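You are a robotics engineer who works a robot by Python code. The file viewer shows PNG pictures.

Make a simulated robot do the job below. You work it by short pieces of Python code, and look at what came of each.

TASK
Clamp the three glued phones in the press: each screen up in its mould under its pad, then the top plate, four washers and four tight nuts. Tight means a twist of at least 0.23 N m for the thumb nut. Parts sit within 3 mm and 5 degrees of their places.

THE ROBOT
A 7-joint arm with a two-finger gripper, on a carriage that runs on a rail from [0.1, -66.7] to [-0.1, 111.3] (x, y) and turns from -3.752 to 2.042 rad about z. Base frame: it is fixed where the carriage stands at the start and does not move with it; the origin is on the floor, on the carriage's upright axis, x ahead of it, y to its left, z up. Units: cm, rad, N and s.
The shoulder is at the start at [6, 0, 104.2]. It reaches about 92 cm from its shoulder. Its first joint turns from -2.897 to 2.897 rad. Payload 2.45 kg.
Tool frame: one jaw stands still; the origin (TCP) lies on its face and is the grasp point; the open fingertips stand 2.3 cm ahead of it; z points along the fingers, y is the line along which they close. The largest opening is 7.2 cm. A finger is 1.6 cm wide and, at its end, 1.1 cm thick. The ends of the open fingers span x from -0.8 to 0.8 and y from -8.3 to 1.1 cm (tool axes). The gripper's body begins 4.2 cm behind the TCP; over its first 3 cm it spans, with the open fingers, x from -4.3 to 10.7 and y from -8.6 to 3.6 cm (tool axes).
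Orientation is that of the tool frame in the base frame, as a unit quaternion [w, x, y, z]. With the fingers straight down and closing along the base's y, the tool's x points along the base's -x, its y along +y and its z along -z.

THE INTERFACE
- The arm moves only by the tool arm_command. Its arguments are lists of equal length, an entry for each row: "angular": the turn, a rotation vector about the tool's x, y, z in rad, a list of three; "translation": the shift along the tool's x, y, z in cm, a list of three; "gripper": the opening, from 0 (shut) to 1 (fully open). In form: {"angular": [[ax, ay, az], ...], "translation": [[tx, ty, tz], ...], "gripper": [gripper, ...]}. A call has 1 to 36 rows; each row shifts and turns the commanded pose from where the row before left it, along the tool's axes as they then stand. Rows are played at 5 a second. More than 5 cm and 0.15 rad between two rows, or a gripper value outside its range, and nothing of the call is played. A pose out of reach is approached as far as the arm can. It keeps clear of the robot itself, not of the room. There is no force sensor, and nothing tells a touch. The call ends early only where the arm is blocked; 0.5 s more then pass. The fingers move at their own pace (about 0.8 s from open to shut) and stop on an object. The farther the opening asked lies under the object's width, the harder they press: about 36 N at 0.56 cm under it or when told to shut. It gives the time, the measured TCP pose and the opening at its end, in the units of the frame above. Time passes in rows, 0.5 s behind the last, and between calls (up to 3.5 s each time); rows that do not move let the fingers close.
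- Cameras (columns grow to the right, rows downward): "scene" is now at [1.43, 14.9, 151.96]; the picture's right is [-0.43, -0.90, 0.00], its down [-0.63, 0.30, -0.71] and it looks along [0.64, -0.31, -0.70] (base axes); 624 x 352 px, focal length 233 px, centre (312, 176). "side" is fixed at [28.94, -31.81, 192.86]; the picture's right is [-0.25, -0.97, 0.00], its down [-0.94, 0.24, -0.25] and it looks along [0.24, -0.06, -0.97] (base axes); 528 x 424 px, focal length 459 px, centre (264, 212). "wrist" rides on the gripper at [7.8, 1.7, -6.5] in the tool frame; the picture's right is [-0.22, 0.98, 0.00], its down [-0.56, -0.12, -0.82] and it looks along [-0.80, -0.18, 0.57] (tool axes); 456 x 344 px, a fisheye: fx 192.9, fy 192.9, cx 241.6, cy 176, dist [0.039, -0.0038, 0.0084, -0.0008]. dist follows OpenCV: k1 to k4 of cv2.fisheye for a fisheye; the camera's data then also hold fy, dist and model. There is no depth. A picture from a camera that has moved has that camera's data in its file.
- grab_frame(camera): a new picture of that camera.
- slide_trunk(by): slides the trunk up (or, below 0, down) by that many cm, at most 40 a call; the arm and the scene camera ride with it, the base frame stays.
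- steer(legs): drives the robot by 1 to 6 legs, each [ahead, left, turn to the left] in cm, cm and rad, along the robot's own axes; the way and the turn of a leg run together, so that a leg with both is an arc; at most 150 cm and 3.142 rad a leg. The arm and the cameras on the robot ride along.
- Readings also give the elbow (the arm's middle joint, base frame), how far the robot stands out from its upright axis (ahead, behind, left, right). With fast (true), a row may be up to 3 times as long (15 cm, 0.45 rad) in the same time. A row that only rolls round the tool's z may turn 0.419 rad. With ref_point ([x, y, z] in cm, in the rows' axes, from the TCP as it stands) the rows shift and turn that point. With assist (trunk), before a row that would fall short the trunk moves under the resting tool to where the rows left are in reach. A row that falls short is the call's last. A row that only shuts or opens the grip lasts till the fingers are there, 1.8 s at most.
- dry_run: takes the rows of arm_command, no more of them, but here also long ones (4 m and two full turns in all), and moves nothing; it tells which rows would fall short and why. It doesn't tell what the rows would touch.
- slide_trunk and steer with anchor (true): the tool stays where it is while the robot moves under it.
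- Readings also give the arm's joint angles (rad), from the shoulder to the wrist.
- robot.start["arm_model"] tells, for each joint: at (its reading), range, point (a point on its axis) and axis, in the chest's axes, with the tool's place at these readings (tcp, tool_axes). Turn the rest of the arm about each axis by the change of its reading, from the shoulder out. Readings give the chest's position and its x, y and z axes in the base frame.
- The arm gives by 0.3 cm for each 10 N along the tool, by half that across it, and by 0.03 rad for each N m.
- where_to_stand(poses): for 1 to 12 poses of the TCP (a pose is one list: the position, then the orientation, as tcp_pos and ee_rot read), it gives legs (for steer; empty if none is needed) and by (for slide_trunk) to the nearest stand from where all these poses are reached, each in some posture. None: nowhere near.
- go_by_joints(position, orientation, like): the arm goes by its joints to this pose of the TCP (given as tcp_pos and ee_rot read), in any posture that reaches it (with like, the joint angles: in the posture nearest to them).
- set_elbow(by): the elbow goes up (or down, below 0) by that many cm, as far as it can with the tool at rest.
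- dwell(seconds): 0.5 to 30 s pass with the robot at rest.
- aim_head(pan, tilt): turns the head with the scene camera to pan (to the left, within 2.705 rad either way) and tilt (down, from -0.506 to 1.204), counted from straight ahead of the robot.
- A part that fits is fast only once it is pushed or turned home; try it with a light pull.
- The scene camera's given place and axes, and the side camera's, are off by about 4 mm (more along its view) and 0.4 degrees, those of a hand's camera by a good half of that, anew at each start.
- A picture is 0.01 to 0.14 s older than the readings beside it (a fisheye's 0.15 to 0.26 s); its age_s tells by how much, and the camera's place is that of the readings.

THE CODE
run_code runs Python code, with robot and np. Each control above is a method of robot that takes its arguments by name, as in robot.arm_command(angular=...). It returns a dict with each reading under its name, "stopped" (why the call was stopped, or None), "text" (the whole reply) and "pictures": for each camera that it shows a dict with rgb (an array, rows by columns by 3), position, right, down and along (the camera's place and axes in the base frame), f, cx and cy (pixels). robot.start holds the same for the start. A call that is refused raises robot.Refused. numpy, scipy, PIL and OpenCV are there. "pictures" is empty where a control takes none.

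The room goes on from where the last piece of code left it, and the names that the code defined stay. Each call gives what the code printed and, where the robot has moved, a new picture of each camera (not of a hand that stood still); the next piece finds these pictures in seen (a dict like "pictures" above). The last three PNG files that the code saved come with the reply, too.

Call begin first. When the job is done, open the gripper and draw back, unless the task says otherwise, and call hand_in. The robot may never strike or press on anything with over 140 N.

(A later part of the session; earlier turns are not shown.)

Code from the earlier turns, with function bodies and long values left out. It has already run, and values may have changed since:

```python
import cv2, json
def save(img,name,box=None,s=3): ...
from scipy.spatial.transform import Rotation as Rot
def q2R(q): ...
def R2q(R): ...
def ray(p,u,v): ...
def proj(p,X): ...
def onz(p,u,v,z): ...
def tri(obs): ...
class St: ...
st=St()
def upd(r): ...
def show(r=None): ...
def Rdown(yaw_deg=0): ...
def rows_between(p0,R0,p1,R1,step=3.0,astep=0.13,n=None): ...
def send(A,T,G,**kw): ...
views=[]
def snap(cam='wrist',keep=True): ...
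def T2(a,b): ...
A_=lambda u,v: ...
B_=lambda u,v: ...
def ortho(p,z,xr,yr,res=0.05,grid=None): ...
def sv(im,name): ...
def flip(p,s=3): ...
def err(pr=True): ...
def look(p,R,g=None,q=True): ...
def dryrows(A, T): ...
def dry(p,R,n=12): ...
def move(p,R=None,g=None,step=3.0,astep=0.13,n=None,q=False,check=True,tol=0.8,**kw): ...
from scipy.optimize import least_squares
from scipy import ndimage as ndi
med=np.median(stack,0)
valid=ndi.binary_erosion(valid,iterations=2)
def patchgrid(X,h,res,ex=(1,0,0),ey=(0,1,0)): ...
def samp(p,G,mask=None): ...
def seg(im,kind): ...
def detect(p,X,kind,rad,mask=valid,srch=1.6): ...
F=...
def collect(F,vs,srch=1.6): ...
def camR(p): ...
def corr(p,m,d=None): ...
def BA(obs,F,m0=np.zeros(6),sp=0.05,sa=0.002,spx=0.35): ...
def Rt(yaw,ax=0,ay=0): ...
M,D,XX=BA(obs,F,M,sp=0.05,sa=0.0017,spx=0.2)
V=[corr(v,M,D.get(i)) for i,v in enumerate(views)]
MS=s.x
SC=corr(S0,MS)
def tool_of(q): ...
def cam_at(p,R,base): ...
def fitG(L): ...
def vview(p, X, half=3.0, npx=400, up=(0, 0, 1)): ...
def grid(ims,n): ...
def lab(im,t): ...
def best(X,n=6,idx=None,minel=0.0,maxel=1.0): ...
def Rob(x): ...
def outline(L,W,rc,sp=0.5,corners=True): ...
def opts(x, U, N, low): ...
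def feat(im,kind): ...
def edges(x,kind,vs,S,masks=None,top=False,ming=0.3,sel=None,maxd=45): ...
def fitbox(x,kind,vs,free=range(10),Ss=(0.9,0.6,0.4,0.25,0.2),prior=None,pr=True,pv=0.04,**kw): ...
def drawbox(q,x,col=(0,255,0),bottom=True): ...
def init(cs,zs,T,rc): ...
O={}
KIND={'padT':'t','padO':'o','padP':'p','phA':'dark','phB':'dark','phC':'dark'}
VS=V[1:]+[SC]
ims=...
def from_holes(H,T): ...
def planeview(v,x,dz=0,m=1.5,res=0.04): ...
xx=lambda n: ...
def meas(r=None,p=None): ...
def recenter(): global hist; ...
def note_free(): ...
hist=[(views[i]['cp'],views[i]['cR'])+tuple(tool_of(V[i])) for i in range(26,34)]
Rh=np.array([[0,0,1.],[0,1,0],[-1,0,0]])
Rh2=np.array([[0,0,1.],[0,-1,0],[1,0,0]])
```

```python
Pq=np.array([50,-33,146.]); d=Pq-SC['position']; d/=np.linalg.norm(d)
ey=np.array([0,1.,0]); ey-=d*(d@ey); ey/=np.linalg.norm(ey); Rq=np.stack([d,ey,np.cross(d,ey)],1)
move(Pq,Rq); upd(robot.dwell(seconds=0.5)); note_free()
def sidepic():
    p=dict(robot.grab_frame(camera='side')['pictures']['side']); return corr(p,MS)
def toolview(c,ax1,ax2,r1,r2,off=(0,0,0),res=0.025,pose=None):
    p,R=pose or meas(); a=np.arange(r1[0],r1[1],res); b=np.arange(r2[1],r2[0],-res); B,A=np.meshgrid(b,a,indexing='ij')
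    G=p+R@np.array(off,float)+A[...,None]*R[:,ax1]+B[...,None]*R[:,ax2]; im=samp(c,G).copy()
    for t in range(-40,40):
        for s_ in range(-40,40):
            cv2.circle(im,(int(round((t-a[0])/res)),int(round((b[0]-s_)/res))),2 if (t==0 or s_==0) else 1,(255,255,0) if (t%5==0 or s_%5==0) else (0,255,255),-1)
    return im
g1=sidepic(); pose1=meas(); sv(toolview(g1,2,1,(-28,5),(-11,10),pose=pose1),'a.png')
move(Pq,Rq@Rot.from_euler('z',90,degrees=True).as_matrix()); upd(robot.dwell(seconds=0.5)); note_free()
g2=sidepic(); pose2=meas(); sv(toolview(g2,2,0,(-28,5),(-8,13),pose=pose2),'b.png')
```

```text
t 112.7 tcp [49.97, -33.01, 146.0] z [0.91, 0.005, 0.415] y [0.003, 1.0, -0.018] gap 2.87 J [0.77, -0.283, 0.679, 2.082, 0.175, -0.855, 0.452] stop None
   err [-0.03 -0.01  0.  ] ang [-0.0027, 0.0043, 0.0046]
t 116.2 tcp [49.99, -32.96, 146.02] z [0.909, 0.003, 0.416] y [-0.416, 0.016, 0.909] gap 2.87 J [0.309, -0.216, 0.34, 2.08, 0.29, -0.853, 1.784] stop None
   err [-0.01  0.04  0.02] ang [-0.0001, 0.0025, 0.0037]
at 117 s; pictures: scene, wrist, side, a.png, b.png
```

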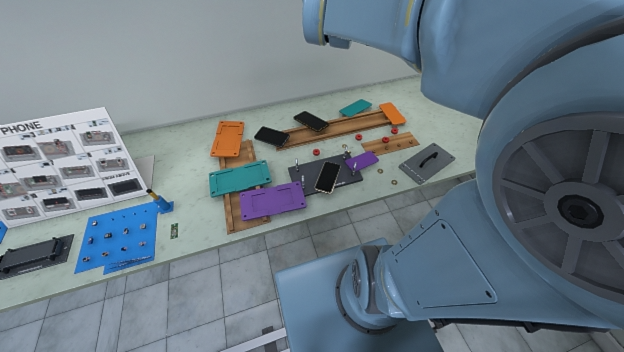

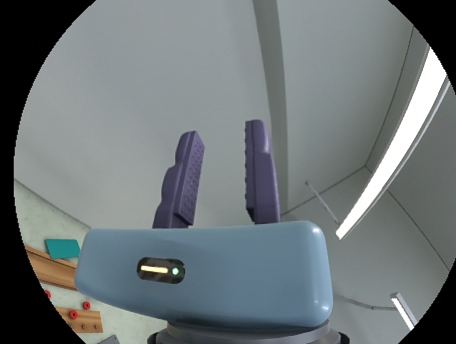

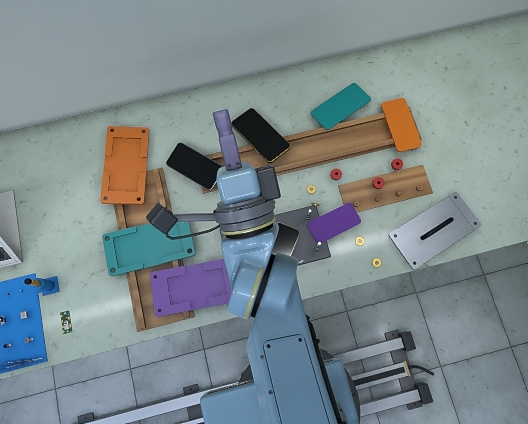

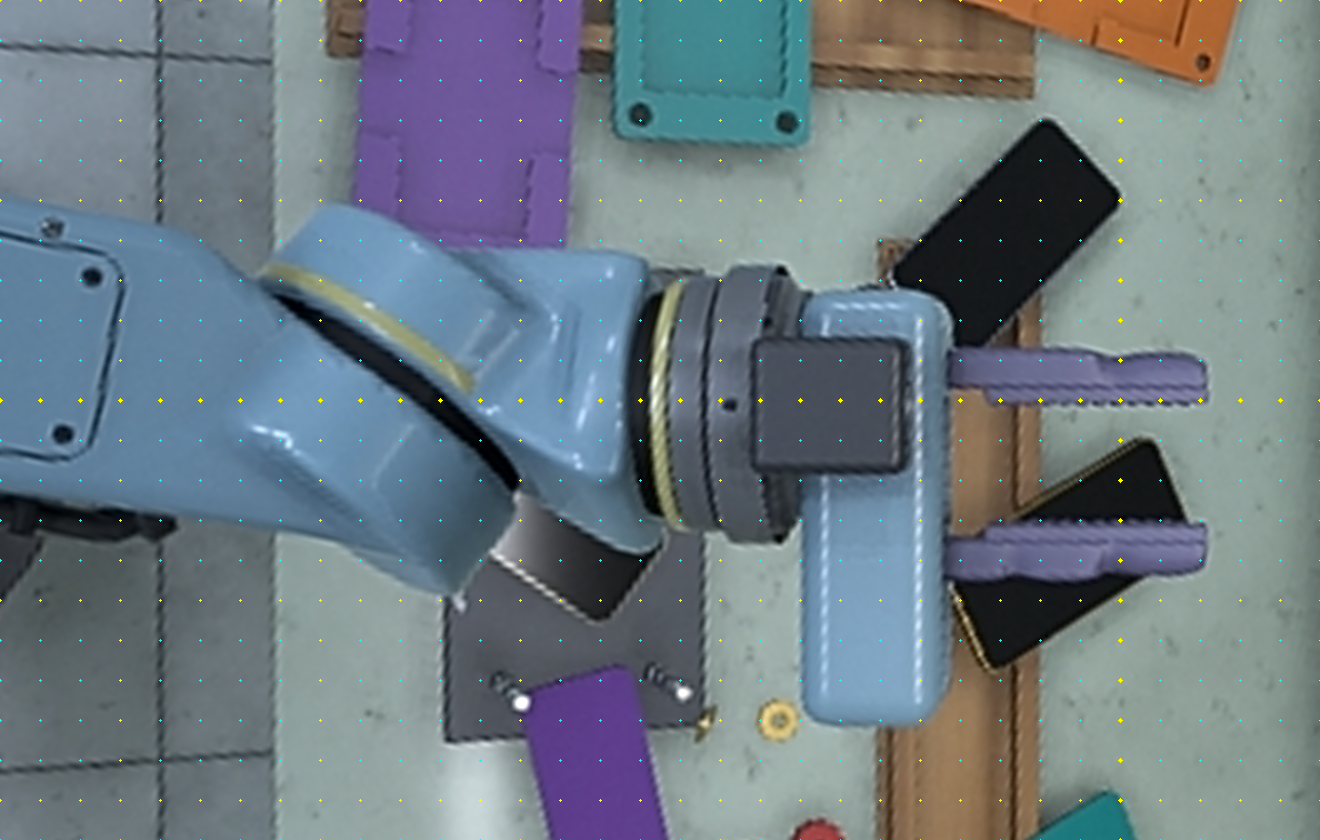

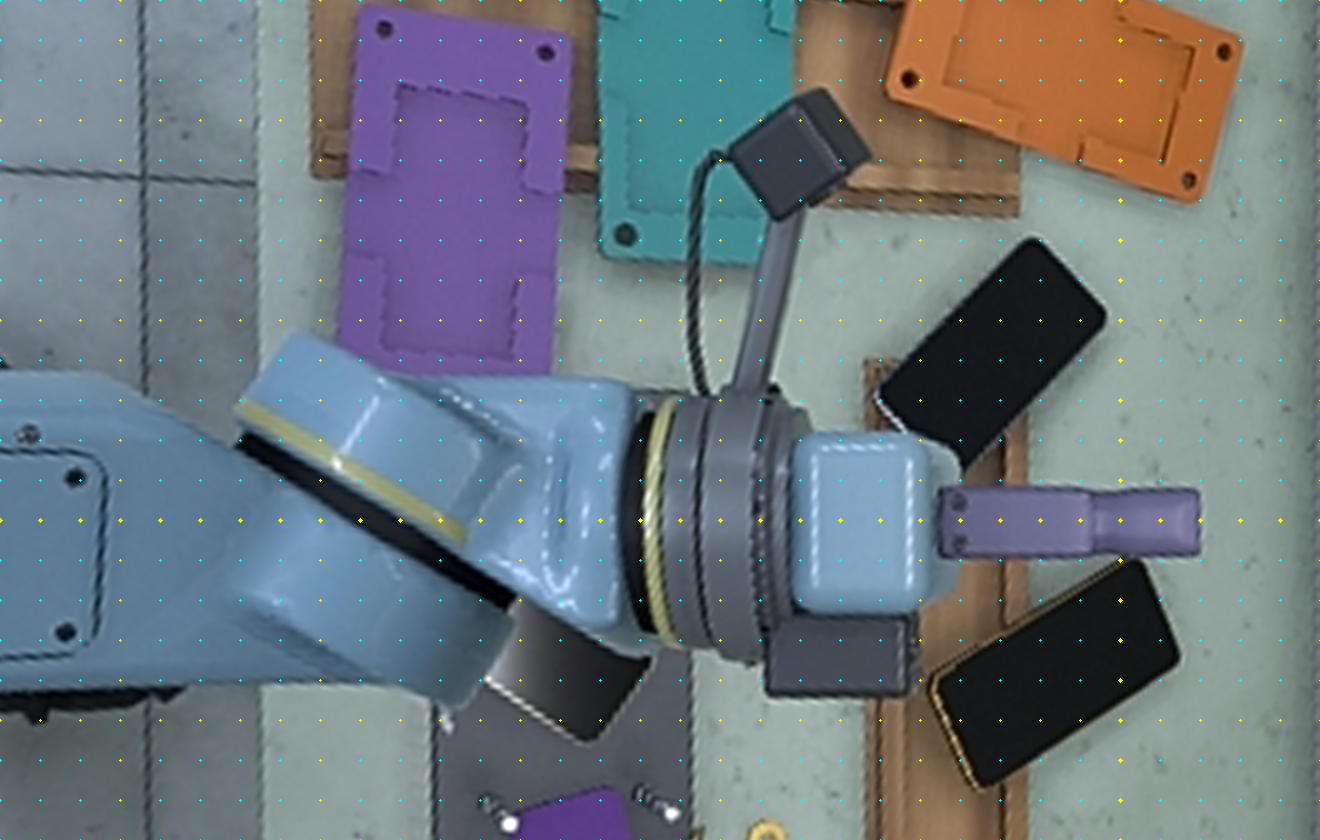

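```python
move([50,-36,125],Rdown(0)); note_free()
def newview(p=None,R=None,g=None):
    if p is not None: move(p,R,g,q=True)
    r=upd(robot.dwell(seconds=0.5)); v=snap(); 
    a=tool_of(corr(v,M)); p_=(a[0]+st.p)/2; R_=Rot.from_matrix([a[1],a[1],st.R]).mean().as_matrix()
    st.mp,st.mR=p_,R_
    q=cam_at(p_,R_,v); q['gap']=r['finger_gap']; q['mask']=gmask(r['finger_gap']); V.append(q); return q
def gmask(gap):
    base=cam_at(np.zeros(3),np.eye(3),views[0]); m=np.zeros((344,456),np.uint8)
    for y0,y1 in ((-0.05,1.4),(-gap-1.4,-gap+0.05)):
        pts=np.array([[x,y,z] for x in(-0.9,0.9) for y in(y0,y1) for z in np.linspace(-4.3,2.4,8)])
        cv2.fillConvexPoly(m,cv2.convexHull(proj(base,pts).round().astype(np.int32)),1)
    m[217:]=1
    return ndi.binary_erosion((med.sum(2)>25)&(m==0),iterations=1)&ndi.binary_erosion(med.sum(2)>25,iterations=2)
ims=[]
for i in (5,6,7,16,17,24):
    ims.append(lab(ortho(V[i],81.5,(63,78),(-60,-48),0.03,1),i))
sv(grid(ims,3),'a.png')
ims=[]
for i in (3,32,33,4):
    ims.append(lab(ortho(V[i],81.5,(45,70),(-19,-1),0.05,2),i))
sv(grid(ims,4),'b.png')
```

```text
t 125.1 tcp [49.88, -36.0, 124.9] z [0.0, 0.0, -1.0] y [-0.004, 1.0, 0.0] gap 2.87 J [-0.77, 0.29, -1.007, 1.511, -0.309, 1.778, -0.801] stop None
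   err [-0.12  0.   -0.1 ] ang [0.0, 0.0, 0.004]
at 125 s; pictures: scene, wrist, side, a.png, b.png
```

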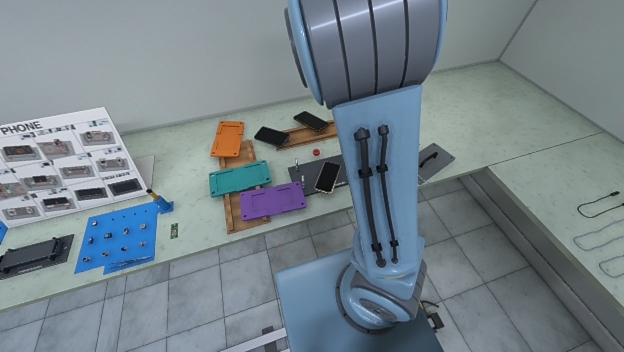

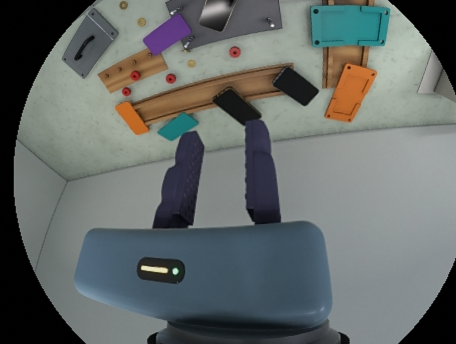

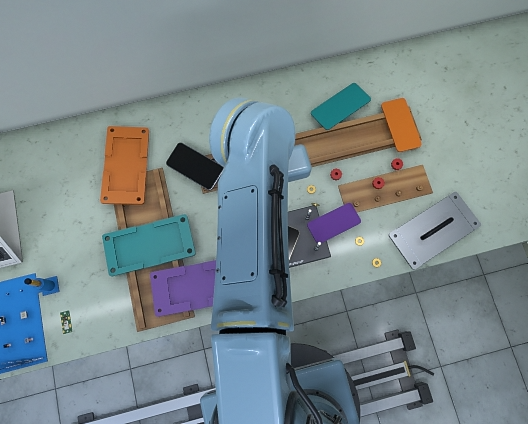

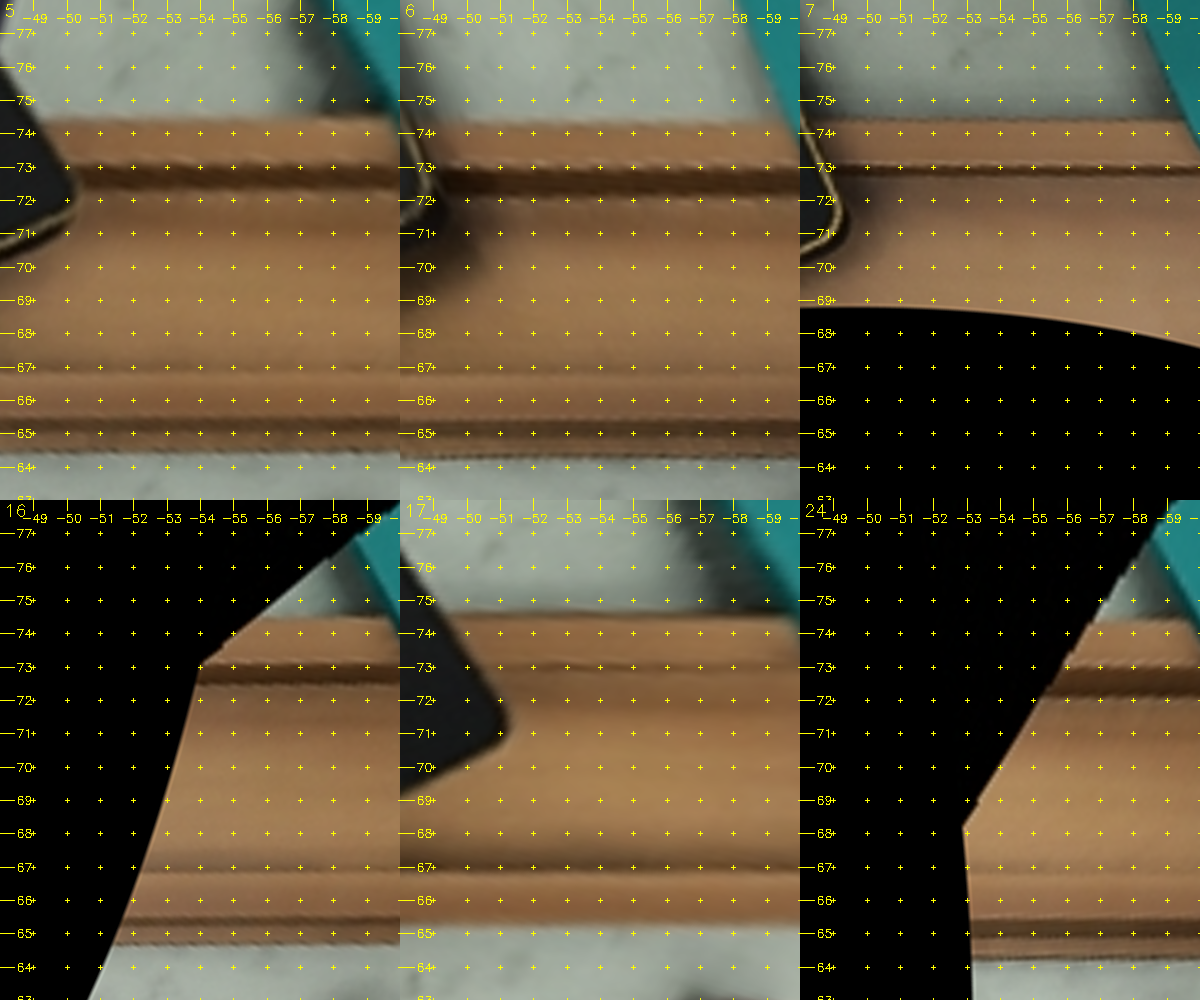

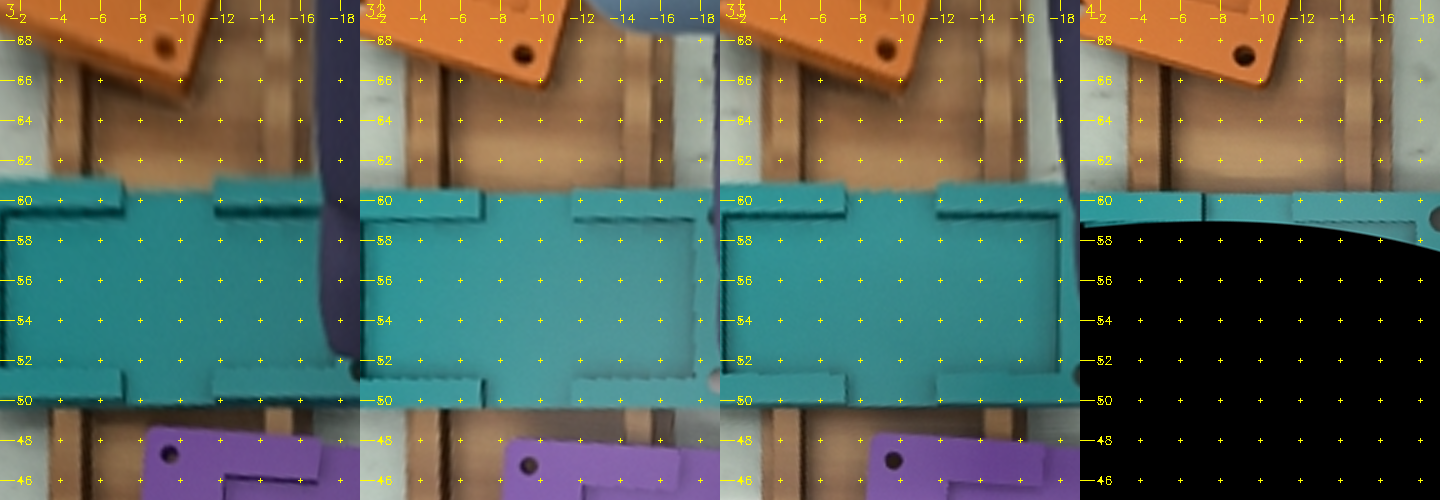

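```python
PC=np.array([47.97,-39.63]); PY=0.0
def posts(PC=None,yaw=None):
    PC=globals()['PC'] if PC is None else PC; yaw=PY if yaw is None else yaw
    c,s=np.cos(yaw),np.sin(yaw)
    return {n:PC+np.array([c*a-s*b,s*a+c*b]) for n,(a,b) in dict(NL=(-4,9.4),FL=(4,9.4),NR=(-4,-9.4),FR=(4,-9.4)).items()}
def postview(v,xy,z0=80.5,z1=89.5,hw=1.2,res=0.015,ticks=True):
    d=np.r_[xy,0]-v['position']; d[2]=0; d/=np.linalg.norm(d); rgt=np.cross(d,[0,0,1])
    a=np.arange(-hw,hw,res); b=np.arange(z1,z0,-res); B,A=np.meshgrid(b,a,indexing='ij')
    G=np.r_[xy,0]+A[...,None]*rgt+B[...,None]*np.array([0,0,1.]); im=samp(v,G).copy()
    if ticks:
        for z in np.arange(81,90):
            w_=int((z1-z)/res); cv2.line(im,(0,w_),(8,w_),(255,255,0),1); cv2.putText(im,'%d'%z,(10,w_+4),0,0.35,(255,255,0),1)
            for s_ in(-.3,.3): cv2.circle(im,(int(round((hw+s_)/res)),w_),1,(0,255,0),-1)
    return im,rgt
ims=[]
for n,xy in posts().items():
    ims+=[lab(postview(V[i],xy)[0],(n,i)) for i in best(np.r_[xy,87],4,maxel=0.8)]
sv(grid(ims,8),'a.png')
```

```text
at 125 s; pictures: a.png
```

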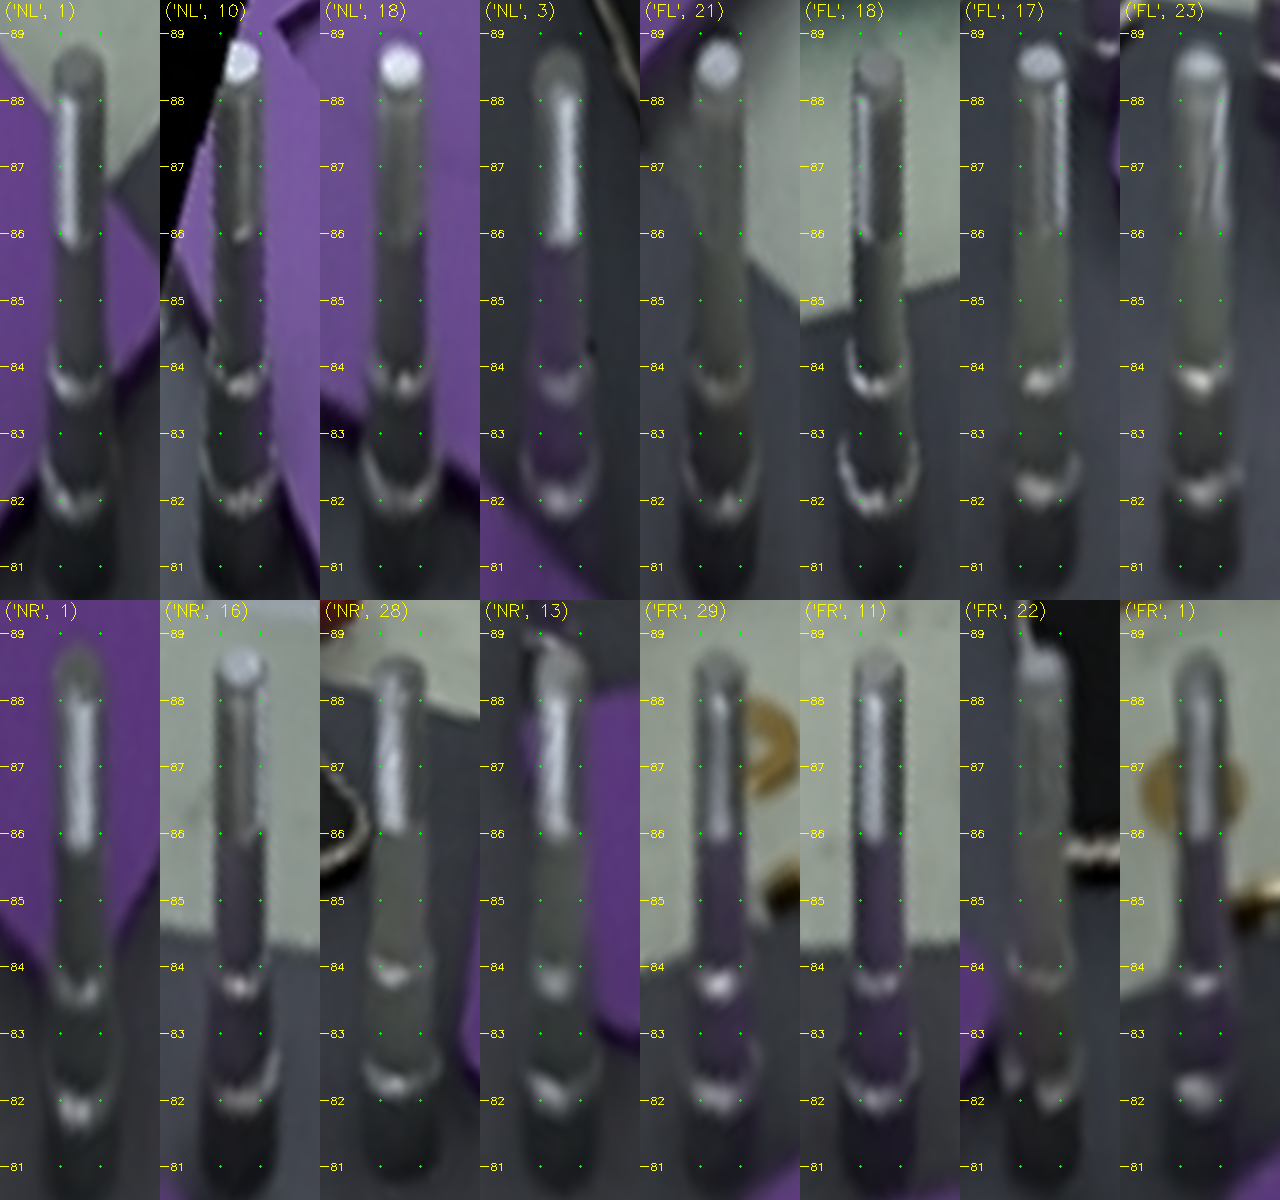

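```python
x=fitbox(O['phA'],'dark',VS,free=[0,1,2,3,4,5,6,7,9],top=True,Ss=(0.5,0.3,0.2),ming=0.2); O['phA']=x
x=O['phC'].copy(); x=fitbox(x,'dark',VS,free=[0,1,2,3,4,5,6,7,9],top=True,Ss=(0.2,0.15),ming=0.2); O['phC']=x; O['phC'][8]=0.85
for n in ('mT','mP','mO'): O[n][6:]=[21.2,10.6,0.8,0.7]
for n in ('padT','padO','padP'): O[n][8]=0.4
O['top'][6:]=[21.2,10.6,0.7,0.6]
def bx(x0,x1,y0,y1,z0,z1): return np.array([(x0+x1)/2,(y0+y1)/2,z1,0,0,0,x1-x0,y1-y0,z1-z0,0.01])
FIX={'rackbase':bx(64.9,74.9,-82.5,-25,80,80.45),'railF':bx(65.4,66.8,-82.5,-25,80,81.45),'railB':bx(73,74.4,-82.5,-25,80,81.45),
 'mrack':bx(35,74,-16.6,-2.6,80,80.45),'mr1':bx(35,74,-5,-3.6,80,81.45),'mr2':bx(35,74,-15.6,-14.2,80,81.45),'board':bx(50.5,58.5,-82.5,-59.2,80,80.35)}
for i,y in enumerate((-62.3,-68,-73.7,-79.4)): FIX['peg%d'%i]=bx(51.6,53,y-.7,y+.7,80,81.6)
for n in ('n1','n2','n3','n4'): c=F[n][0]; O[n]=np.array([c[0],c[1],c[2]+0.65,0,0,0,3,3,1.8,1.5])
O['w4']=np.array([55.1,-52.4,82.1,0,0,0,2.2,2.2,2.1,1.1])
def sdbox(x,Pw):
    l=(Pw-x[:3])@Rob(x); q=abs(l[:,:2])-[x[6]/2-x[9],x[7]/2-x[9]]
    d2=np.linalg.norm(np.maximum(q,0),axis=1)+np.minimum(q.max(1),0)-x[9]; dz=abs(l[:,2]+x[8]/2)-x[8]/2
    return np.hypot(np.maximum(d2,0),np.maximum(dz,0))+np.minimum(np.maximum(d2,dz),0)
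def boxpts(x0,x1,y0,y1,z0,z1,sp):
    g=np.stack(np.meshgrid(*[np.linspace(a,b,max(2,int((b-a)/sp)+2)) for a,b in((x0,x1),(y0,y1),(z0,z1))],indexing='ij'),-1)
    k=np.ones(g.shape[:3],bool); k[1:-1,1:-1,1:-1]=False; return g[k]
def cylpts(r,z0,z1,sp=0.5): return np.array([[rr*np.cos(a),rr*np.sin(a),z] for z in np.arange(z0,z1+.01,sp) for a in np.linspace(0,6.283,48) for rr in ((r,) if z<z1-0.1 else (r,r-.5,r-1))])
GP={'body':boxpts(-2.2,2.2,-8.3,2.9,-8,-4.2,0.3),'box':boxpts(-4.35,-2.2,-1.7,1.7,-9,-5.2,0.3),'cam':np.r_[boxpts(7.3,10.9,-0.2,3.7,-10,-6.1,0.3),boxpts(3,7.3,0,2.5,-10,-7.8,0.3)],
    'flange':cylpts(3.65,-12,-8),'wrist':cylpts(5.5,-23,-12)}
FP=np.r_[boxpts(-.82,.82,0,1.15,-0.5,2.3,0.15),boxpts(-.85,.85,0,1.35,-4.2,-0.5,0.15)]
def clear(p,R,gap,skip=(),lim=1.5,pr=True,held=None):
    parts=dict(GP); parts['fix']=FP; parts['mov']=FP*[1,-1,1]-[0,gap,0]; out=[]
    if held is not None: parts={'held':held}
    for pn,pts in parts.items():
        Pw=p+pts@R.T
        ds={n:sdbox(x,Pw).min() for n,x in list(O.items())+list(FIX.items()) if n not in skip}
        k=Pw[:,0]>32.3; ds['table']=(Pw[k,2]-80).min() if k.any() else 9; ds['wall']=(94-Pw[:,0]).min()
        for n,xy in posts().items():
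            if 'posts' in skip: continue
            rr=np.where(Pw[:,2]<82.6,0.57,np.where(Pw[:,2]<84.2,0.48,0.39))
            ds['post'+n]=np.hypot(np.linalg.norm(Pw[:,:2]-xy,axis=1)-rr,np.maximum(Pw[:,2]-88.55,0)).min()
        out+=[(round(float(d),2),pn,n) for n,d in ds.items() if d<lim]
    out.sort()
    if pr: print('clear:',out[:10])
    return out
def grasp_pose(x,flipy=False,dz=0.08,along=0,gapf=0.03,W=None):
    # across the width, fingers normal to the part; tips dz above its underside
    R=Rob(x); ey=R[:,1]*(-1 if flipy else 1); ez=-R[:,2]; Rt_=np.stack([np.cross(ey,ez),ey,ez],1)
    W=x[7] if W is None else W
    return x[:3]+R[:,0]*along+ey*(W/2+gapf)+R[:,2]*(-x[8]+dz+2.3),Rt_
def yawof(R): return np.degrees(np.arctan2(-R[0,1],R[1,1]))
for fl in (0,1):
    p,R=grasp_pose(O['phA'],fl,W=6.3); print(p,yawof(R)); clear(p,R,7.2)
for fl in (0,1):
    p,R=grasp_pose(O['padP'],fl,along=0.5); print(p,yawof(R)); clear(p,R,7.2)
```

```text
c [ 45.65 -39.98  82.05] ypr [143.27  -0.05  -0.05] LWT rc [12.98  5.98  0.8   0.89] n 1369 views 25 med 0.09 inl 0.99
c [ 76.39 -43.17  82.09] ypr [-153.9    -8.05   -3.97] LWT rc [15.89  7.38 -0.1   0.96] n 627 views 15 med 0.1 inl 0.99
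[ 43.75 -42.53  83.62] 143.26756121981282
clear: [(0.17, 'fix', 'base'), (0.17, 'mov', 'base'), (0.19, 'fix', 'phA'), (1.03, 'mov', 'phA'), (1.16, 'cam', 'postFR'), (1.32, 'fix', 'table'), (1.33, 'mov', 'table')]
[ 47.56 -37.44  83.63] -36.73243878018719
clear: [(0.17, 'fix', 'base'), (0.17, 'mov', 'base'), (0.19, 'fix', 'phA'), (1.03, 'mov', 'phA'), (1.19, 'cam', 'postNL'), (1.32, 'mov', 'table'), (1.33, 'fix', 'table')]
[ 52.15 -55.29  83.34] -77.13274787083178
clear: [(0.03, 'fix', 'padP'), (0.76, 'mov', 'table'), (0.97, 'fix', 'table'), (1.16, 'mov', 'padP'), (1.46, 'fix', 'w4')]
[ 46.24 -56.64  83.19] 102.86725212916822
clear: [(0.03, 'fix', 'padP'), (0.51, 'mov', 'w4'), (0.79, 'fix', 'table'), (1.0, 'mov', 'table'), (1.16, 'mov', 'padP')]
at 125 s; pictures: none, as the robot has not moved
```

```python
O['phA'][6:]=[13.3,6.3,0.87,1.0]
def G(gap): return float(np.clip(gap/7.2,0,1))
def fine(p,R=None,g=None,**kw):
    # go to p; then correct once if the readings say that it is off by much
    move(p,R,g,q=True,**kw); r=upd(robot.dwell(seconds=0.5)); show(); err()
pg,Rg=grasp_pose(O['phA'],1,W=6.3,dz=0.1,gapf=0.45); Rg=Rdown(yawof(Rg))
move(pg+[0,0,14],Rg,g=1.0); note_free()
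v=newview(pg+[0,0,3],Rg); note_free(); show(); err()
def big(v,box=(0,0,456,230),s=3): return cv2.resize(v['rgb'][box[1]:box[3],box[0]:box[2]],None,fx=s,fy=s,interpolation=cv2.INTER_CUBIC)
def scaled(v,box=(0,0,456,230),s=3):
    q=dict(v); q['rgb']=big(v,box,s); q['f']=v['f']*s; q['fy']=v.get('fy',v['f'])*s; q['cx']=(v['cx']-box[0]+.5)*s-.5; q['cy']=(v['cy']-box[1]+.5)*s-.5; return q
def drawpts(q,Pw,col=(255,255,0),r=8):
    q=dict(q); im=q['rgb'].copy()
    for u in proj(q,Pw): cv2.circle(im,(int(round(u[0]*8)),int(round(u[1]*8))),r,col,-1,cv2.LINE_AA,3)
    q['rgb']=im; return q
def fingeredges(gap):
    e=[]
    for y0,y1 in ((0,1.1),(-gap,-gap-1.1)):
        e+=[(0.8,y0,z) for z in np.arange(-3,2.31,0.2)]+[(x,y0,2.3) for x in np.arange(-.8,.81,.2)]+[(0.8,y,2.3) for y in np.linspace(y0,y1,6)]
    return np.array(e)
def over(v,names=(),box=(0,0,456,230),s=3,fing=True):
    q=scaled(v,box,s)
    for n in names: q['rgb']=drawbox(q,O[n] if isinstance(n,str) else n,bottom=False)
    if fing: p,R=tool_of(v); q=drawpts(q,p+fingeredges(v['gap'])@R.T)
    return q['rgb']
sv(over(v,['phA']),'a.png')
```

```text
t 127.6 tcp [47.79, -37.37, 97.67] z [-0.004, 0.001, -1.0] y [0.602, 0.799, -0.001] gap 7.13 J [-0.71, 0.621, -0.99, 2.103, 0.478, 0.951, -0.346] stop None
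   err [-0.02 -0.27  0.09] ang [0.0013, 0.0038, -0.0043]
t 129.3 tcp [48.06, -37.12, 86.78] z [-0.003, -0.001, -1.0] y [0.599, 0.8, -0.003] gap 7.13 J [-0.545, 0.803, -0.75, 2.154, 0.848, 0.705, -0.517] stop None
   err [ 0.23 -0.02  0.19] ang [-0.0012, 0.0027, -0.0016]
at 129 s; pictures: scene, wrist, side, a.png
```

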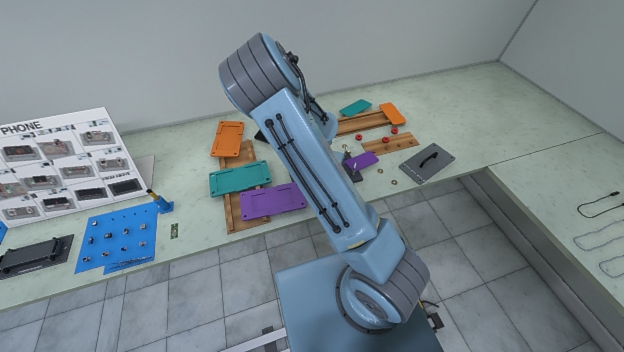

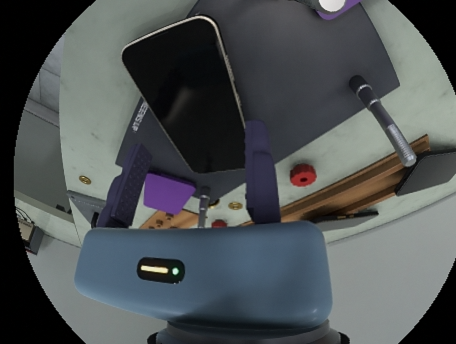

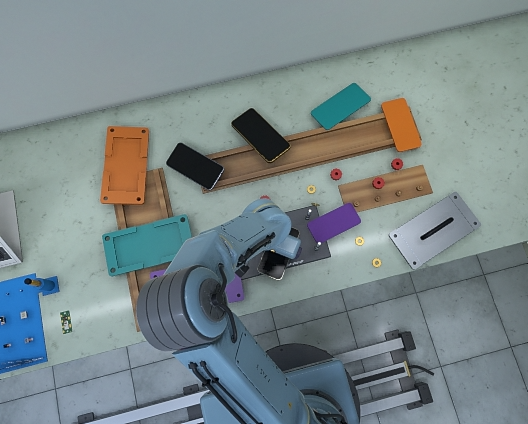

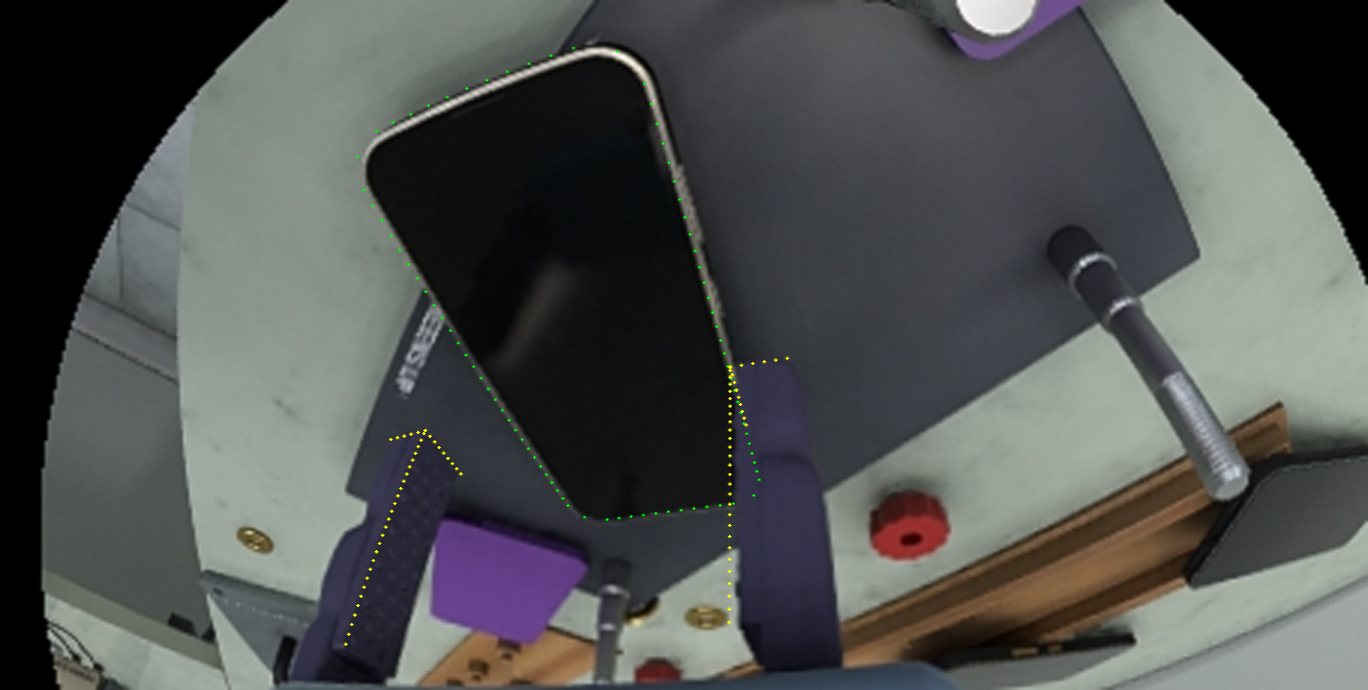

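```python
def grip(gap,wait=3):
    r=send([[0,0,0]]*wait,[[0,0,0]]*wait,[G(gap)]*wait); return r['finger_gap']
move(pg,Rg,step=1.0)
p2,_=grasp_pose(O['phA'],1,W=6.3,dz=0.12,gapf=0.03); move(p2,Rg,step=0.3)
for gp in (6.5,6.15,5.85): print(gp,grip(gp)); err()
v=newview(); sv(over(v,['phA']),'a.png')
move(p2+[0,0,1.5],Rg,step=0.5); v=newview(); sv(over(v,[]),'b.png')
```

```text
t 130.4 tcp [47.83, -37.23, 83.73] z [-0.002, 0.001, -1.0] y [0.599, 0.8, -0.001] gap 7.13 J [-0.494, 0.853, -0.679, 2.152, 0.953, 0.642, -0.572] stop None
   err [ 0.02 -0.13  0.15] ang [0.0006, 0.0019, -0.0018]
t 131.1 tcp [47.78, -37.57, 83.82] z [-0.001, 0.003, -1.0] y [0.599, 0.8, 0.001] gap 7.13 J [-0.492, 0.855, -0.688, 2.159, 0.967, 0.646, -0.597] stop None
   err [ 0.22 -0.13  0.22] ang [0.0025, 0.0013, -0.0018]
6.5 6.44
   err [ 0.19 -0.15  0.22] ang [0.0019, -0.0006, -0.0018]
6.15 6.35
   err [ 0.19 -0.15  0.22] ang [0.0019, -0.0006, -0.0018]
5.85 6.32
   err [ 0.1  -0.08  0.1 ] ang [0.0019, -0.0006, -0.0018]
t 135.4 tcp [47.7, -37.37, 85.19] z [0.001, 0.004, -1.0] y [0.599, 0.8, 0.004] gap 6.32 J [-0.513, 0.824, -0.716, 2.164, 0.918, 0.668, -0.567] stop None
   err [0.14 0.07 0.09] ang [0.0038, -0.0013, -0.0018]
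at 136 s; pictures: scene, wrist, side, a.png, b.png
```

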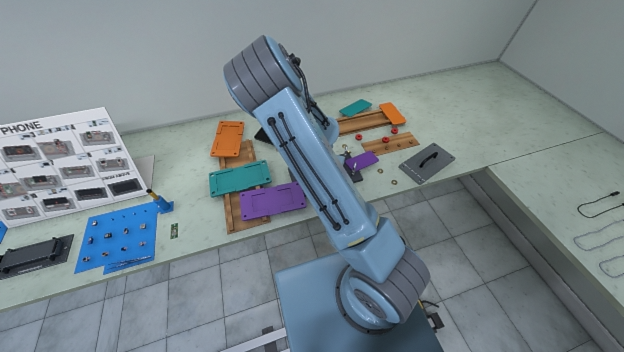

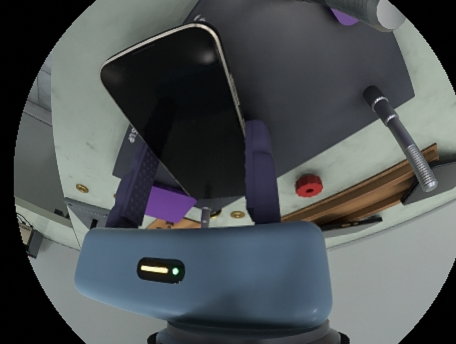

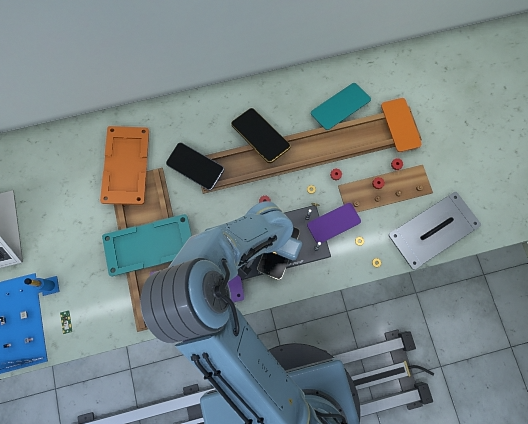

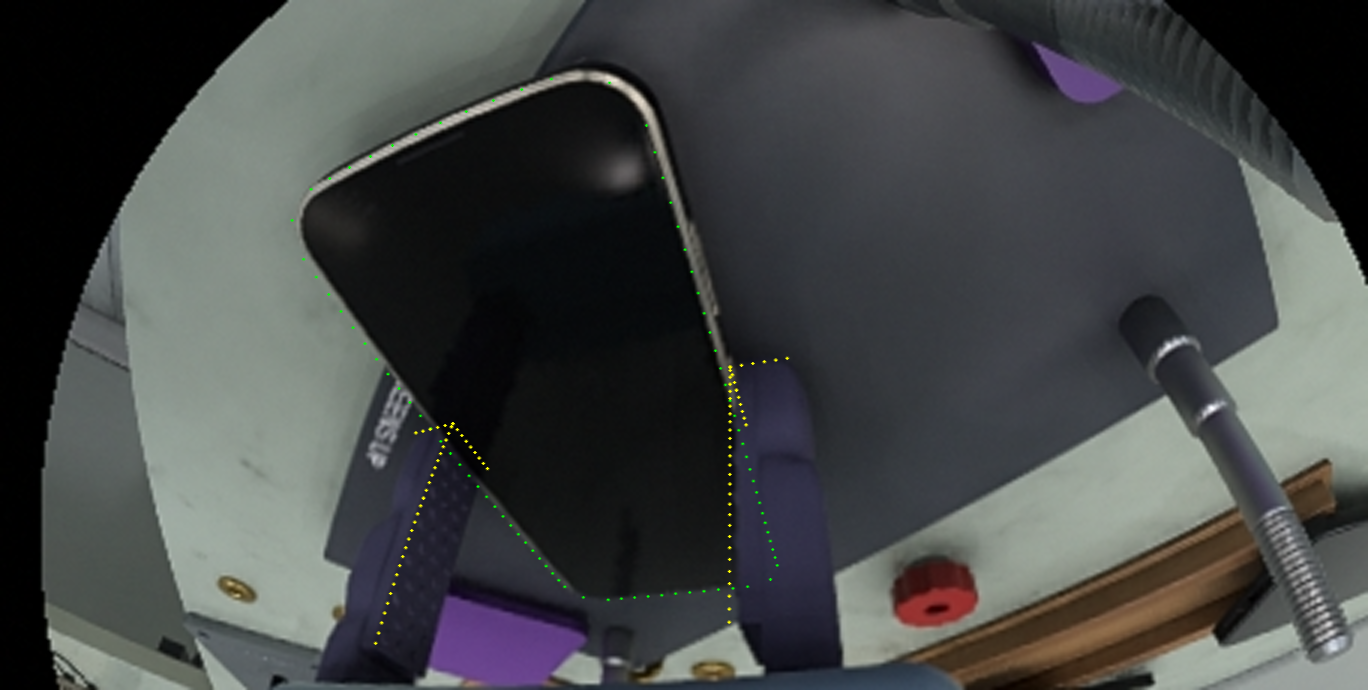

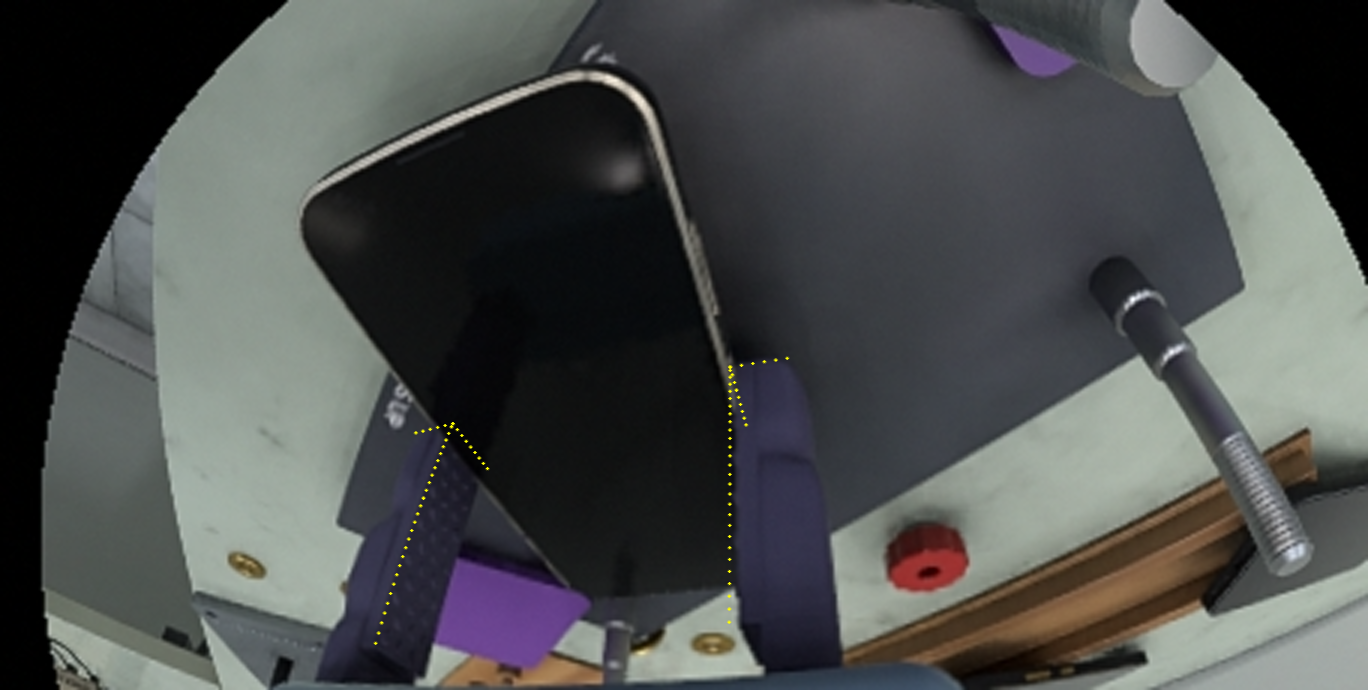

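```python
def resync():
    global hist
    upd(robot.dwell(seconds=0.5)); r=upd(robot.arm_command(angular=[[0,0,0]],translation=[[0,0,0]],gripper=[st.grip]))
    st.cp,st.cR=meas(); hist=[]; note_free()
def drive(y):
    y0=st.r['robot x, y, heading'][1]
    r=upd(robot.steer(legs=[[0,y-y0,0]])); print('robot',r['robot x, y, heading'],r['stopped']); resync()
zA=st.mp[2]-1.5-81.16   # TCP height above the phone's underside
print(zA)
move([47.6,-37.4,97],Rg); note_free()
move([52,-55,97],Rdown(0)); note_free()
drive(-58); show()
v=newview([56,-88,95],Rdown(0)); note_free(); show(); err()
```

```text
2.5236066820761494
t 137.1 tcp [47.48, -37.63, 97.01] z [0.001, 0.002, -1.0] y [0.599, 0.8, 0.002] gap 6.32 J [-0.695, 0.621, -0.974, 2.121, 0.503, 0.922, -0.361] stop None
   err [-0.12 -0.23  0.01] ang [0.0019, -0.0006, -0.0018]
t 138.9 tcp [52.17, -55.05, 96.99] z [-0.004, -0.004, -1.0] y [-0.0, 1.0, -0.004] gap 6.32 J [-0.106, 0.677, -0.712, 1.826, 0.298, 0.998, -1.15] stop None
   err [ 0.17 -0.05 -0.01] ang [-0.004, 0.004, 0.0]
robot [0.46, -58.22, -0.006] None
t 141.5 tcp [52.14, -77.08, 96.98] z [-0.004, -0.004, -1.0] y [-0.0, 1.0, -0.004] gap 6.32 J [-0.108, 0.677, -0.712, 1.827, 0.3, 0.998, -1.147] stop None
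t 143.5 tcp [56.12, -88.12, 94.88] z [0.0, -0.002, -1.0] y [0.0, 1.0, -0.002] gap 6.32 J [0.154, 0.86, -0.653, 1.497, 0.269, 1.154, -1.283] stop None
   err [ 0.12 -0.12 -0.12] ang [-0.002, 0.0, 0.0]
at 144 s; pictures: scene, wrist, side
```

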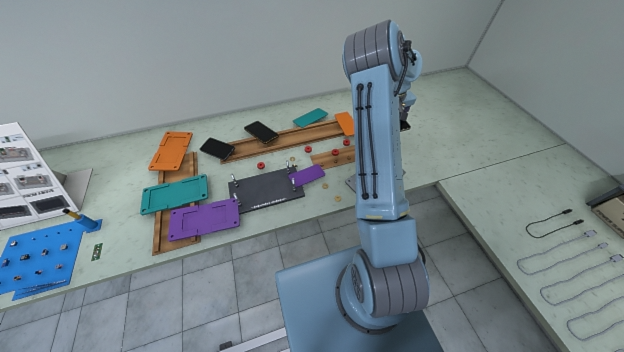

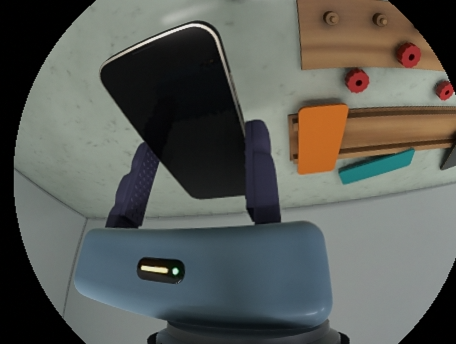

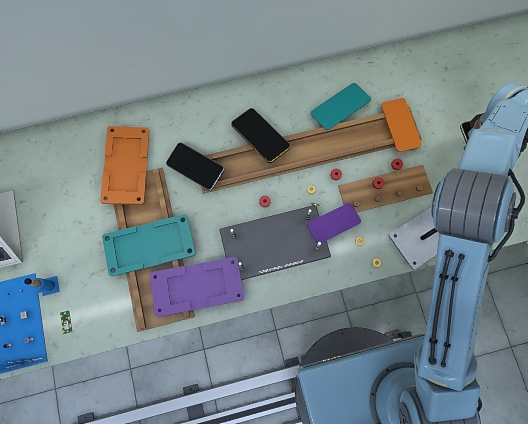

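```python
def lmcheck(v,names=None):
    for nm,(X,k,rad) in F.items():
        if names and nm not in names: continue
        d=np.array(X)-v['position']
        if -d[2]/np.linalg.norm(d)<0.45 or d@v['along']<0: continue
        o=detect(v,X,k,rad,mask=v['mask'],srch=1.0)
        if o is not None: print(nm,(onz(v,*o[0],X[2])-X).round(2))
lmcheck(v)
def held_x(v,loc,Rl,dims):
    p,R=tool_of(v); return np.r_[p+R@np.array(loc),Rot.from_matrix(R@Rl).as_euler('ZYX'),dims]
def to_tool(v,x):
    p,R=tool_of(v); return R.T@(x[:3]-p),R.T@Rob(x)
Rl0=np.diag([-1,1,-1.])
x=held_x(v,[0,-3.2,1.65],Rl0,[12.98,5.98,0.87,0.89])
x=fitbox(x,'dark',[v],free=range(6),top=True,Ss=(0.4,0.25,0.15),ming=0.15,pv=0.001)
l,Rl=to_tool(v,x); print(l,np.degrees(Rot.from_matrix(Rl@Rl0.T).as_rotvec()))
sv(over(v,[x]),'a.png')
```

```text
n3 [0.09 0.06 0.  ]
n4 [0.03 0.05 0.  ]
c [ 55.9  -91.15  93.31] ypr [-0.3   0.48 -1.03] LWT rc [12.98  5.98  0.87  0.89] n 45 views 1 med 0.1 inl 1.0
[ 0.15 -3.05  1.58] [0.93 0.47 0.32]
at 144 s; pictures: a.png
```

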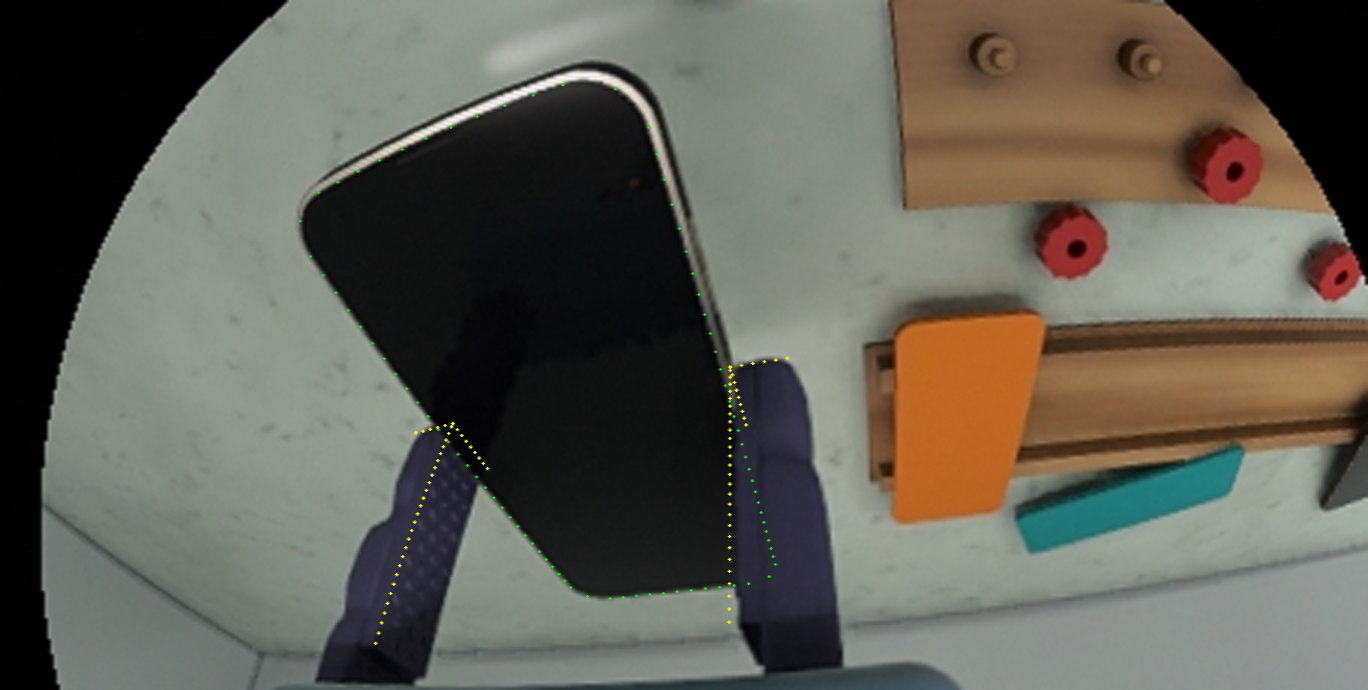

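```python
move([61,-89.5,84.5],Rdown(0)); note_free()
move([61,-89.5,82.75],step=0.6); move([61,-89.5,82.48],step=0.15)
print(grip(7.2)); move([61,-89.1,82.55],step=0.4,q=True)
move([61,-89.1,95]); note_free()
O['phA']=np.array([60.85,-92.7,80.87,0,0,0,13.4,6.4,0.87,1.0])
v=newview(); sv(over(v,['phA']),'a.png')
pg,Rg=grasp_pose(O['padP'],0,along=0.0,W=6.0,dz=-0.05,gapf=0.5); print(pg,yawof(Rg)); clear(pg,Rg,7.0)
move(pg+[0,0,12],Rg,g=G(7.0)); note_free()
v=newview(pg-Rg[:,2]*2.5,Rg); note_free(); err(); sv(over(v,['padP']),'b.png')
```

```text
t 144.9 tcp [60.93, -89.59, 84.59] z [0.0, -0.004, -1.0] y [0.0, 1.0, -0.004] gap 6.32 J [0.225, 1.105, -0.569, 1.281, 0.344, 1.093, -1.218] stop None
   err [-0.07 -0.09  0.09] ang [-0.004, 0.0, 0.0]
t 146.0 tcp [60.98, -89.4, 82.75] z [0.0, -0.004, -1.0] y [-0.002, 1.0, -0.004] gap 6.32 J [0.22, 1.133, -0.574, 1.283, 0.379, 1.068, -1.225] stop None
   err [-0.02  0.1   0.  ] ang [-0.002, -0.0001, 0.0021]
t 146.6 tcp [61.05, -89.53, 82.55] z [0.0, -0.004, -1.0] y [0.0, 1.0, -0.004] gap 6.32 J [0.22, 1.138, -0.572, 1.279, 0.38, 1.066, -1.222] stop None
   err [ 0.05 -0.03  0.07] ang [-0.002, -0.0001, 0.0001]
7.2
t 149.8 tcp [60.76, -89.23, 94.84] z [0.0, -0.004, -1.0] y [0.0, 1.0, -0.004] gap 7.2 J [0.188, 0.955, -0.635, 1.271, 0.215, 1.288, -1.239] stop None
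   err [-0.24 -0.13 -0.16] ang [-0.002, -0.0001, 0.0001]
[ 52.49 -54.68  83.28] -77.13274787083178
clear: [(0.5, 'fix', 'padP'), (0.5, 'mov', 'padP'), (0.7, 'mov', 'table'), (0.84, 'fix', 'w4'), (0.9, 'fix', 'table'), (1.27, 'fix', 'base')]
t 153.2 tcp [52.6, -54.6, 95.36] z [-0.005, 0.109, -0.994] y [0.974, 0.225, 0.019] gap 7.2 J [-0.77, 0.833, -1.086, 1.958, 0.675, 1.225, 0.168] stop None
   err [0.11 0.08 0.08] ang [-0.0015, 0.0049, 0.0029]
   err [-0.09  0.29  0.14] ang [-0.0007, 0.0029, 0.0023]
at 156 s; pictures: scene, wrist, side, a.png, b.png
```

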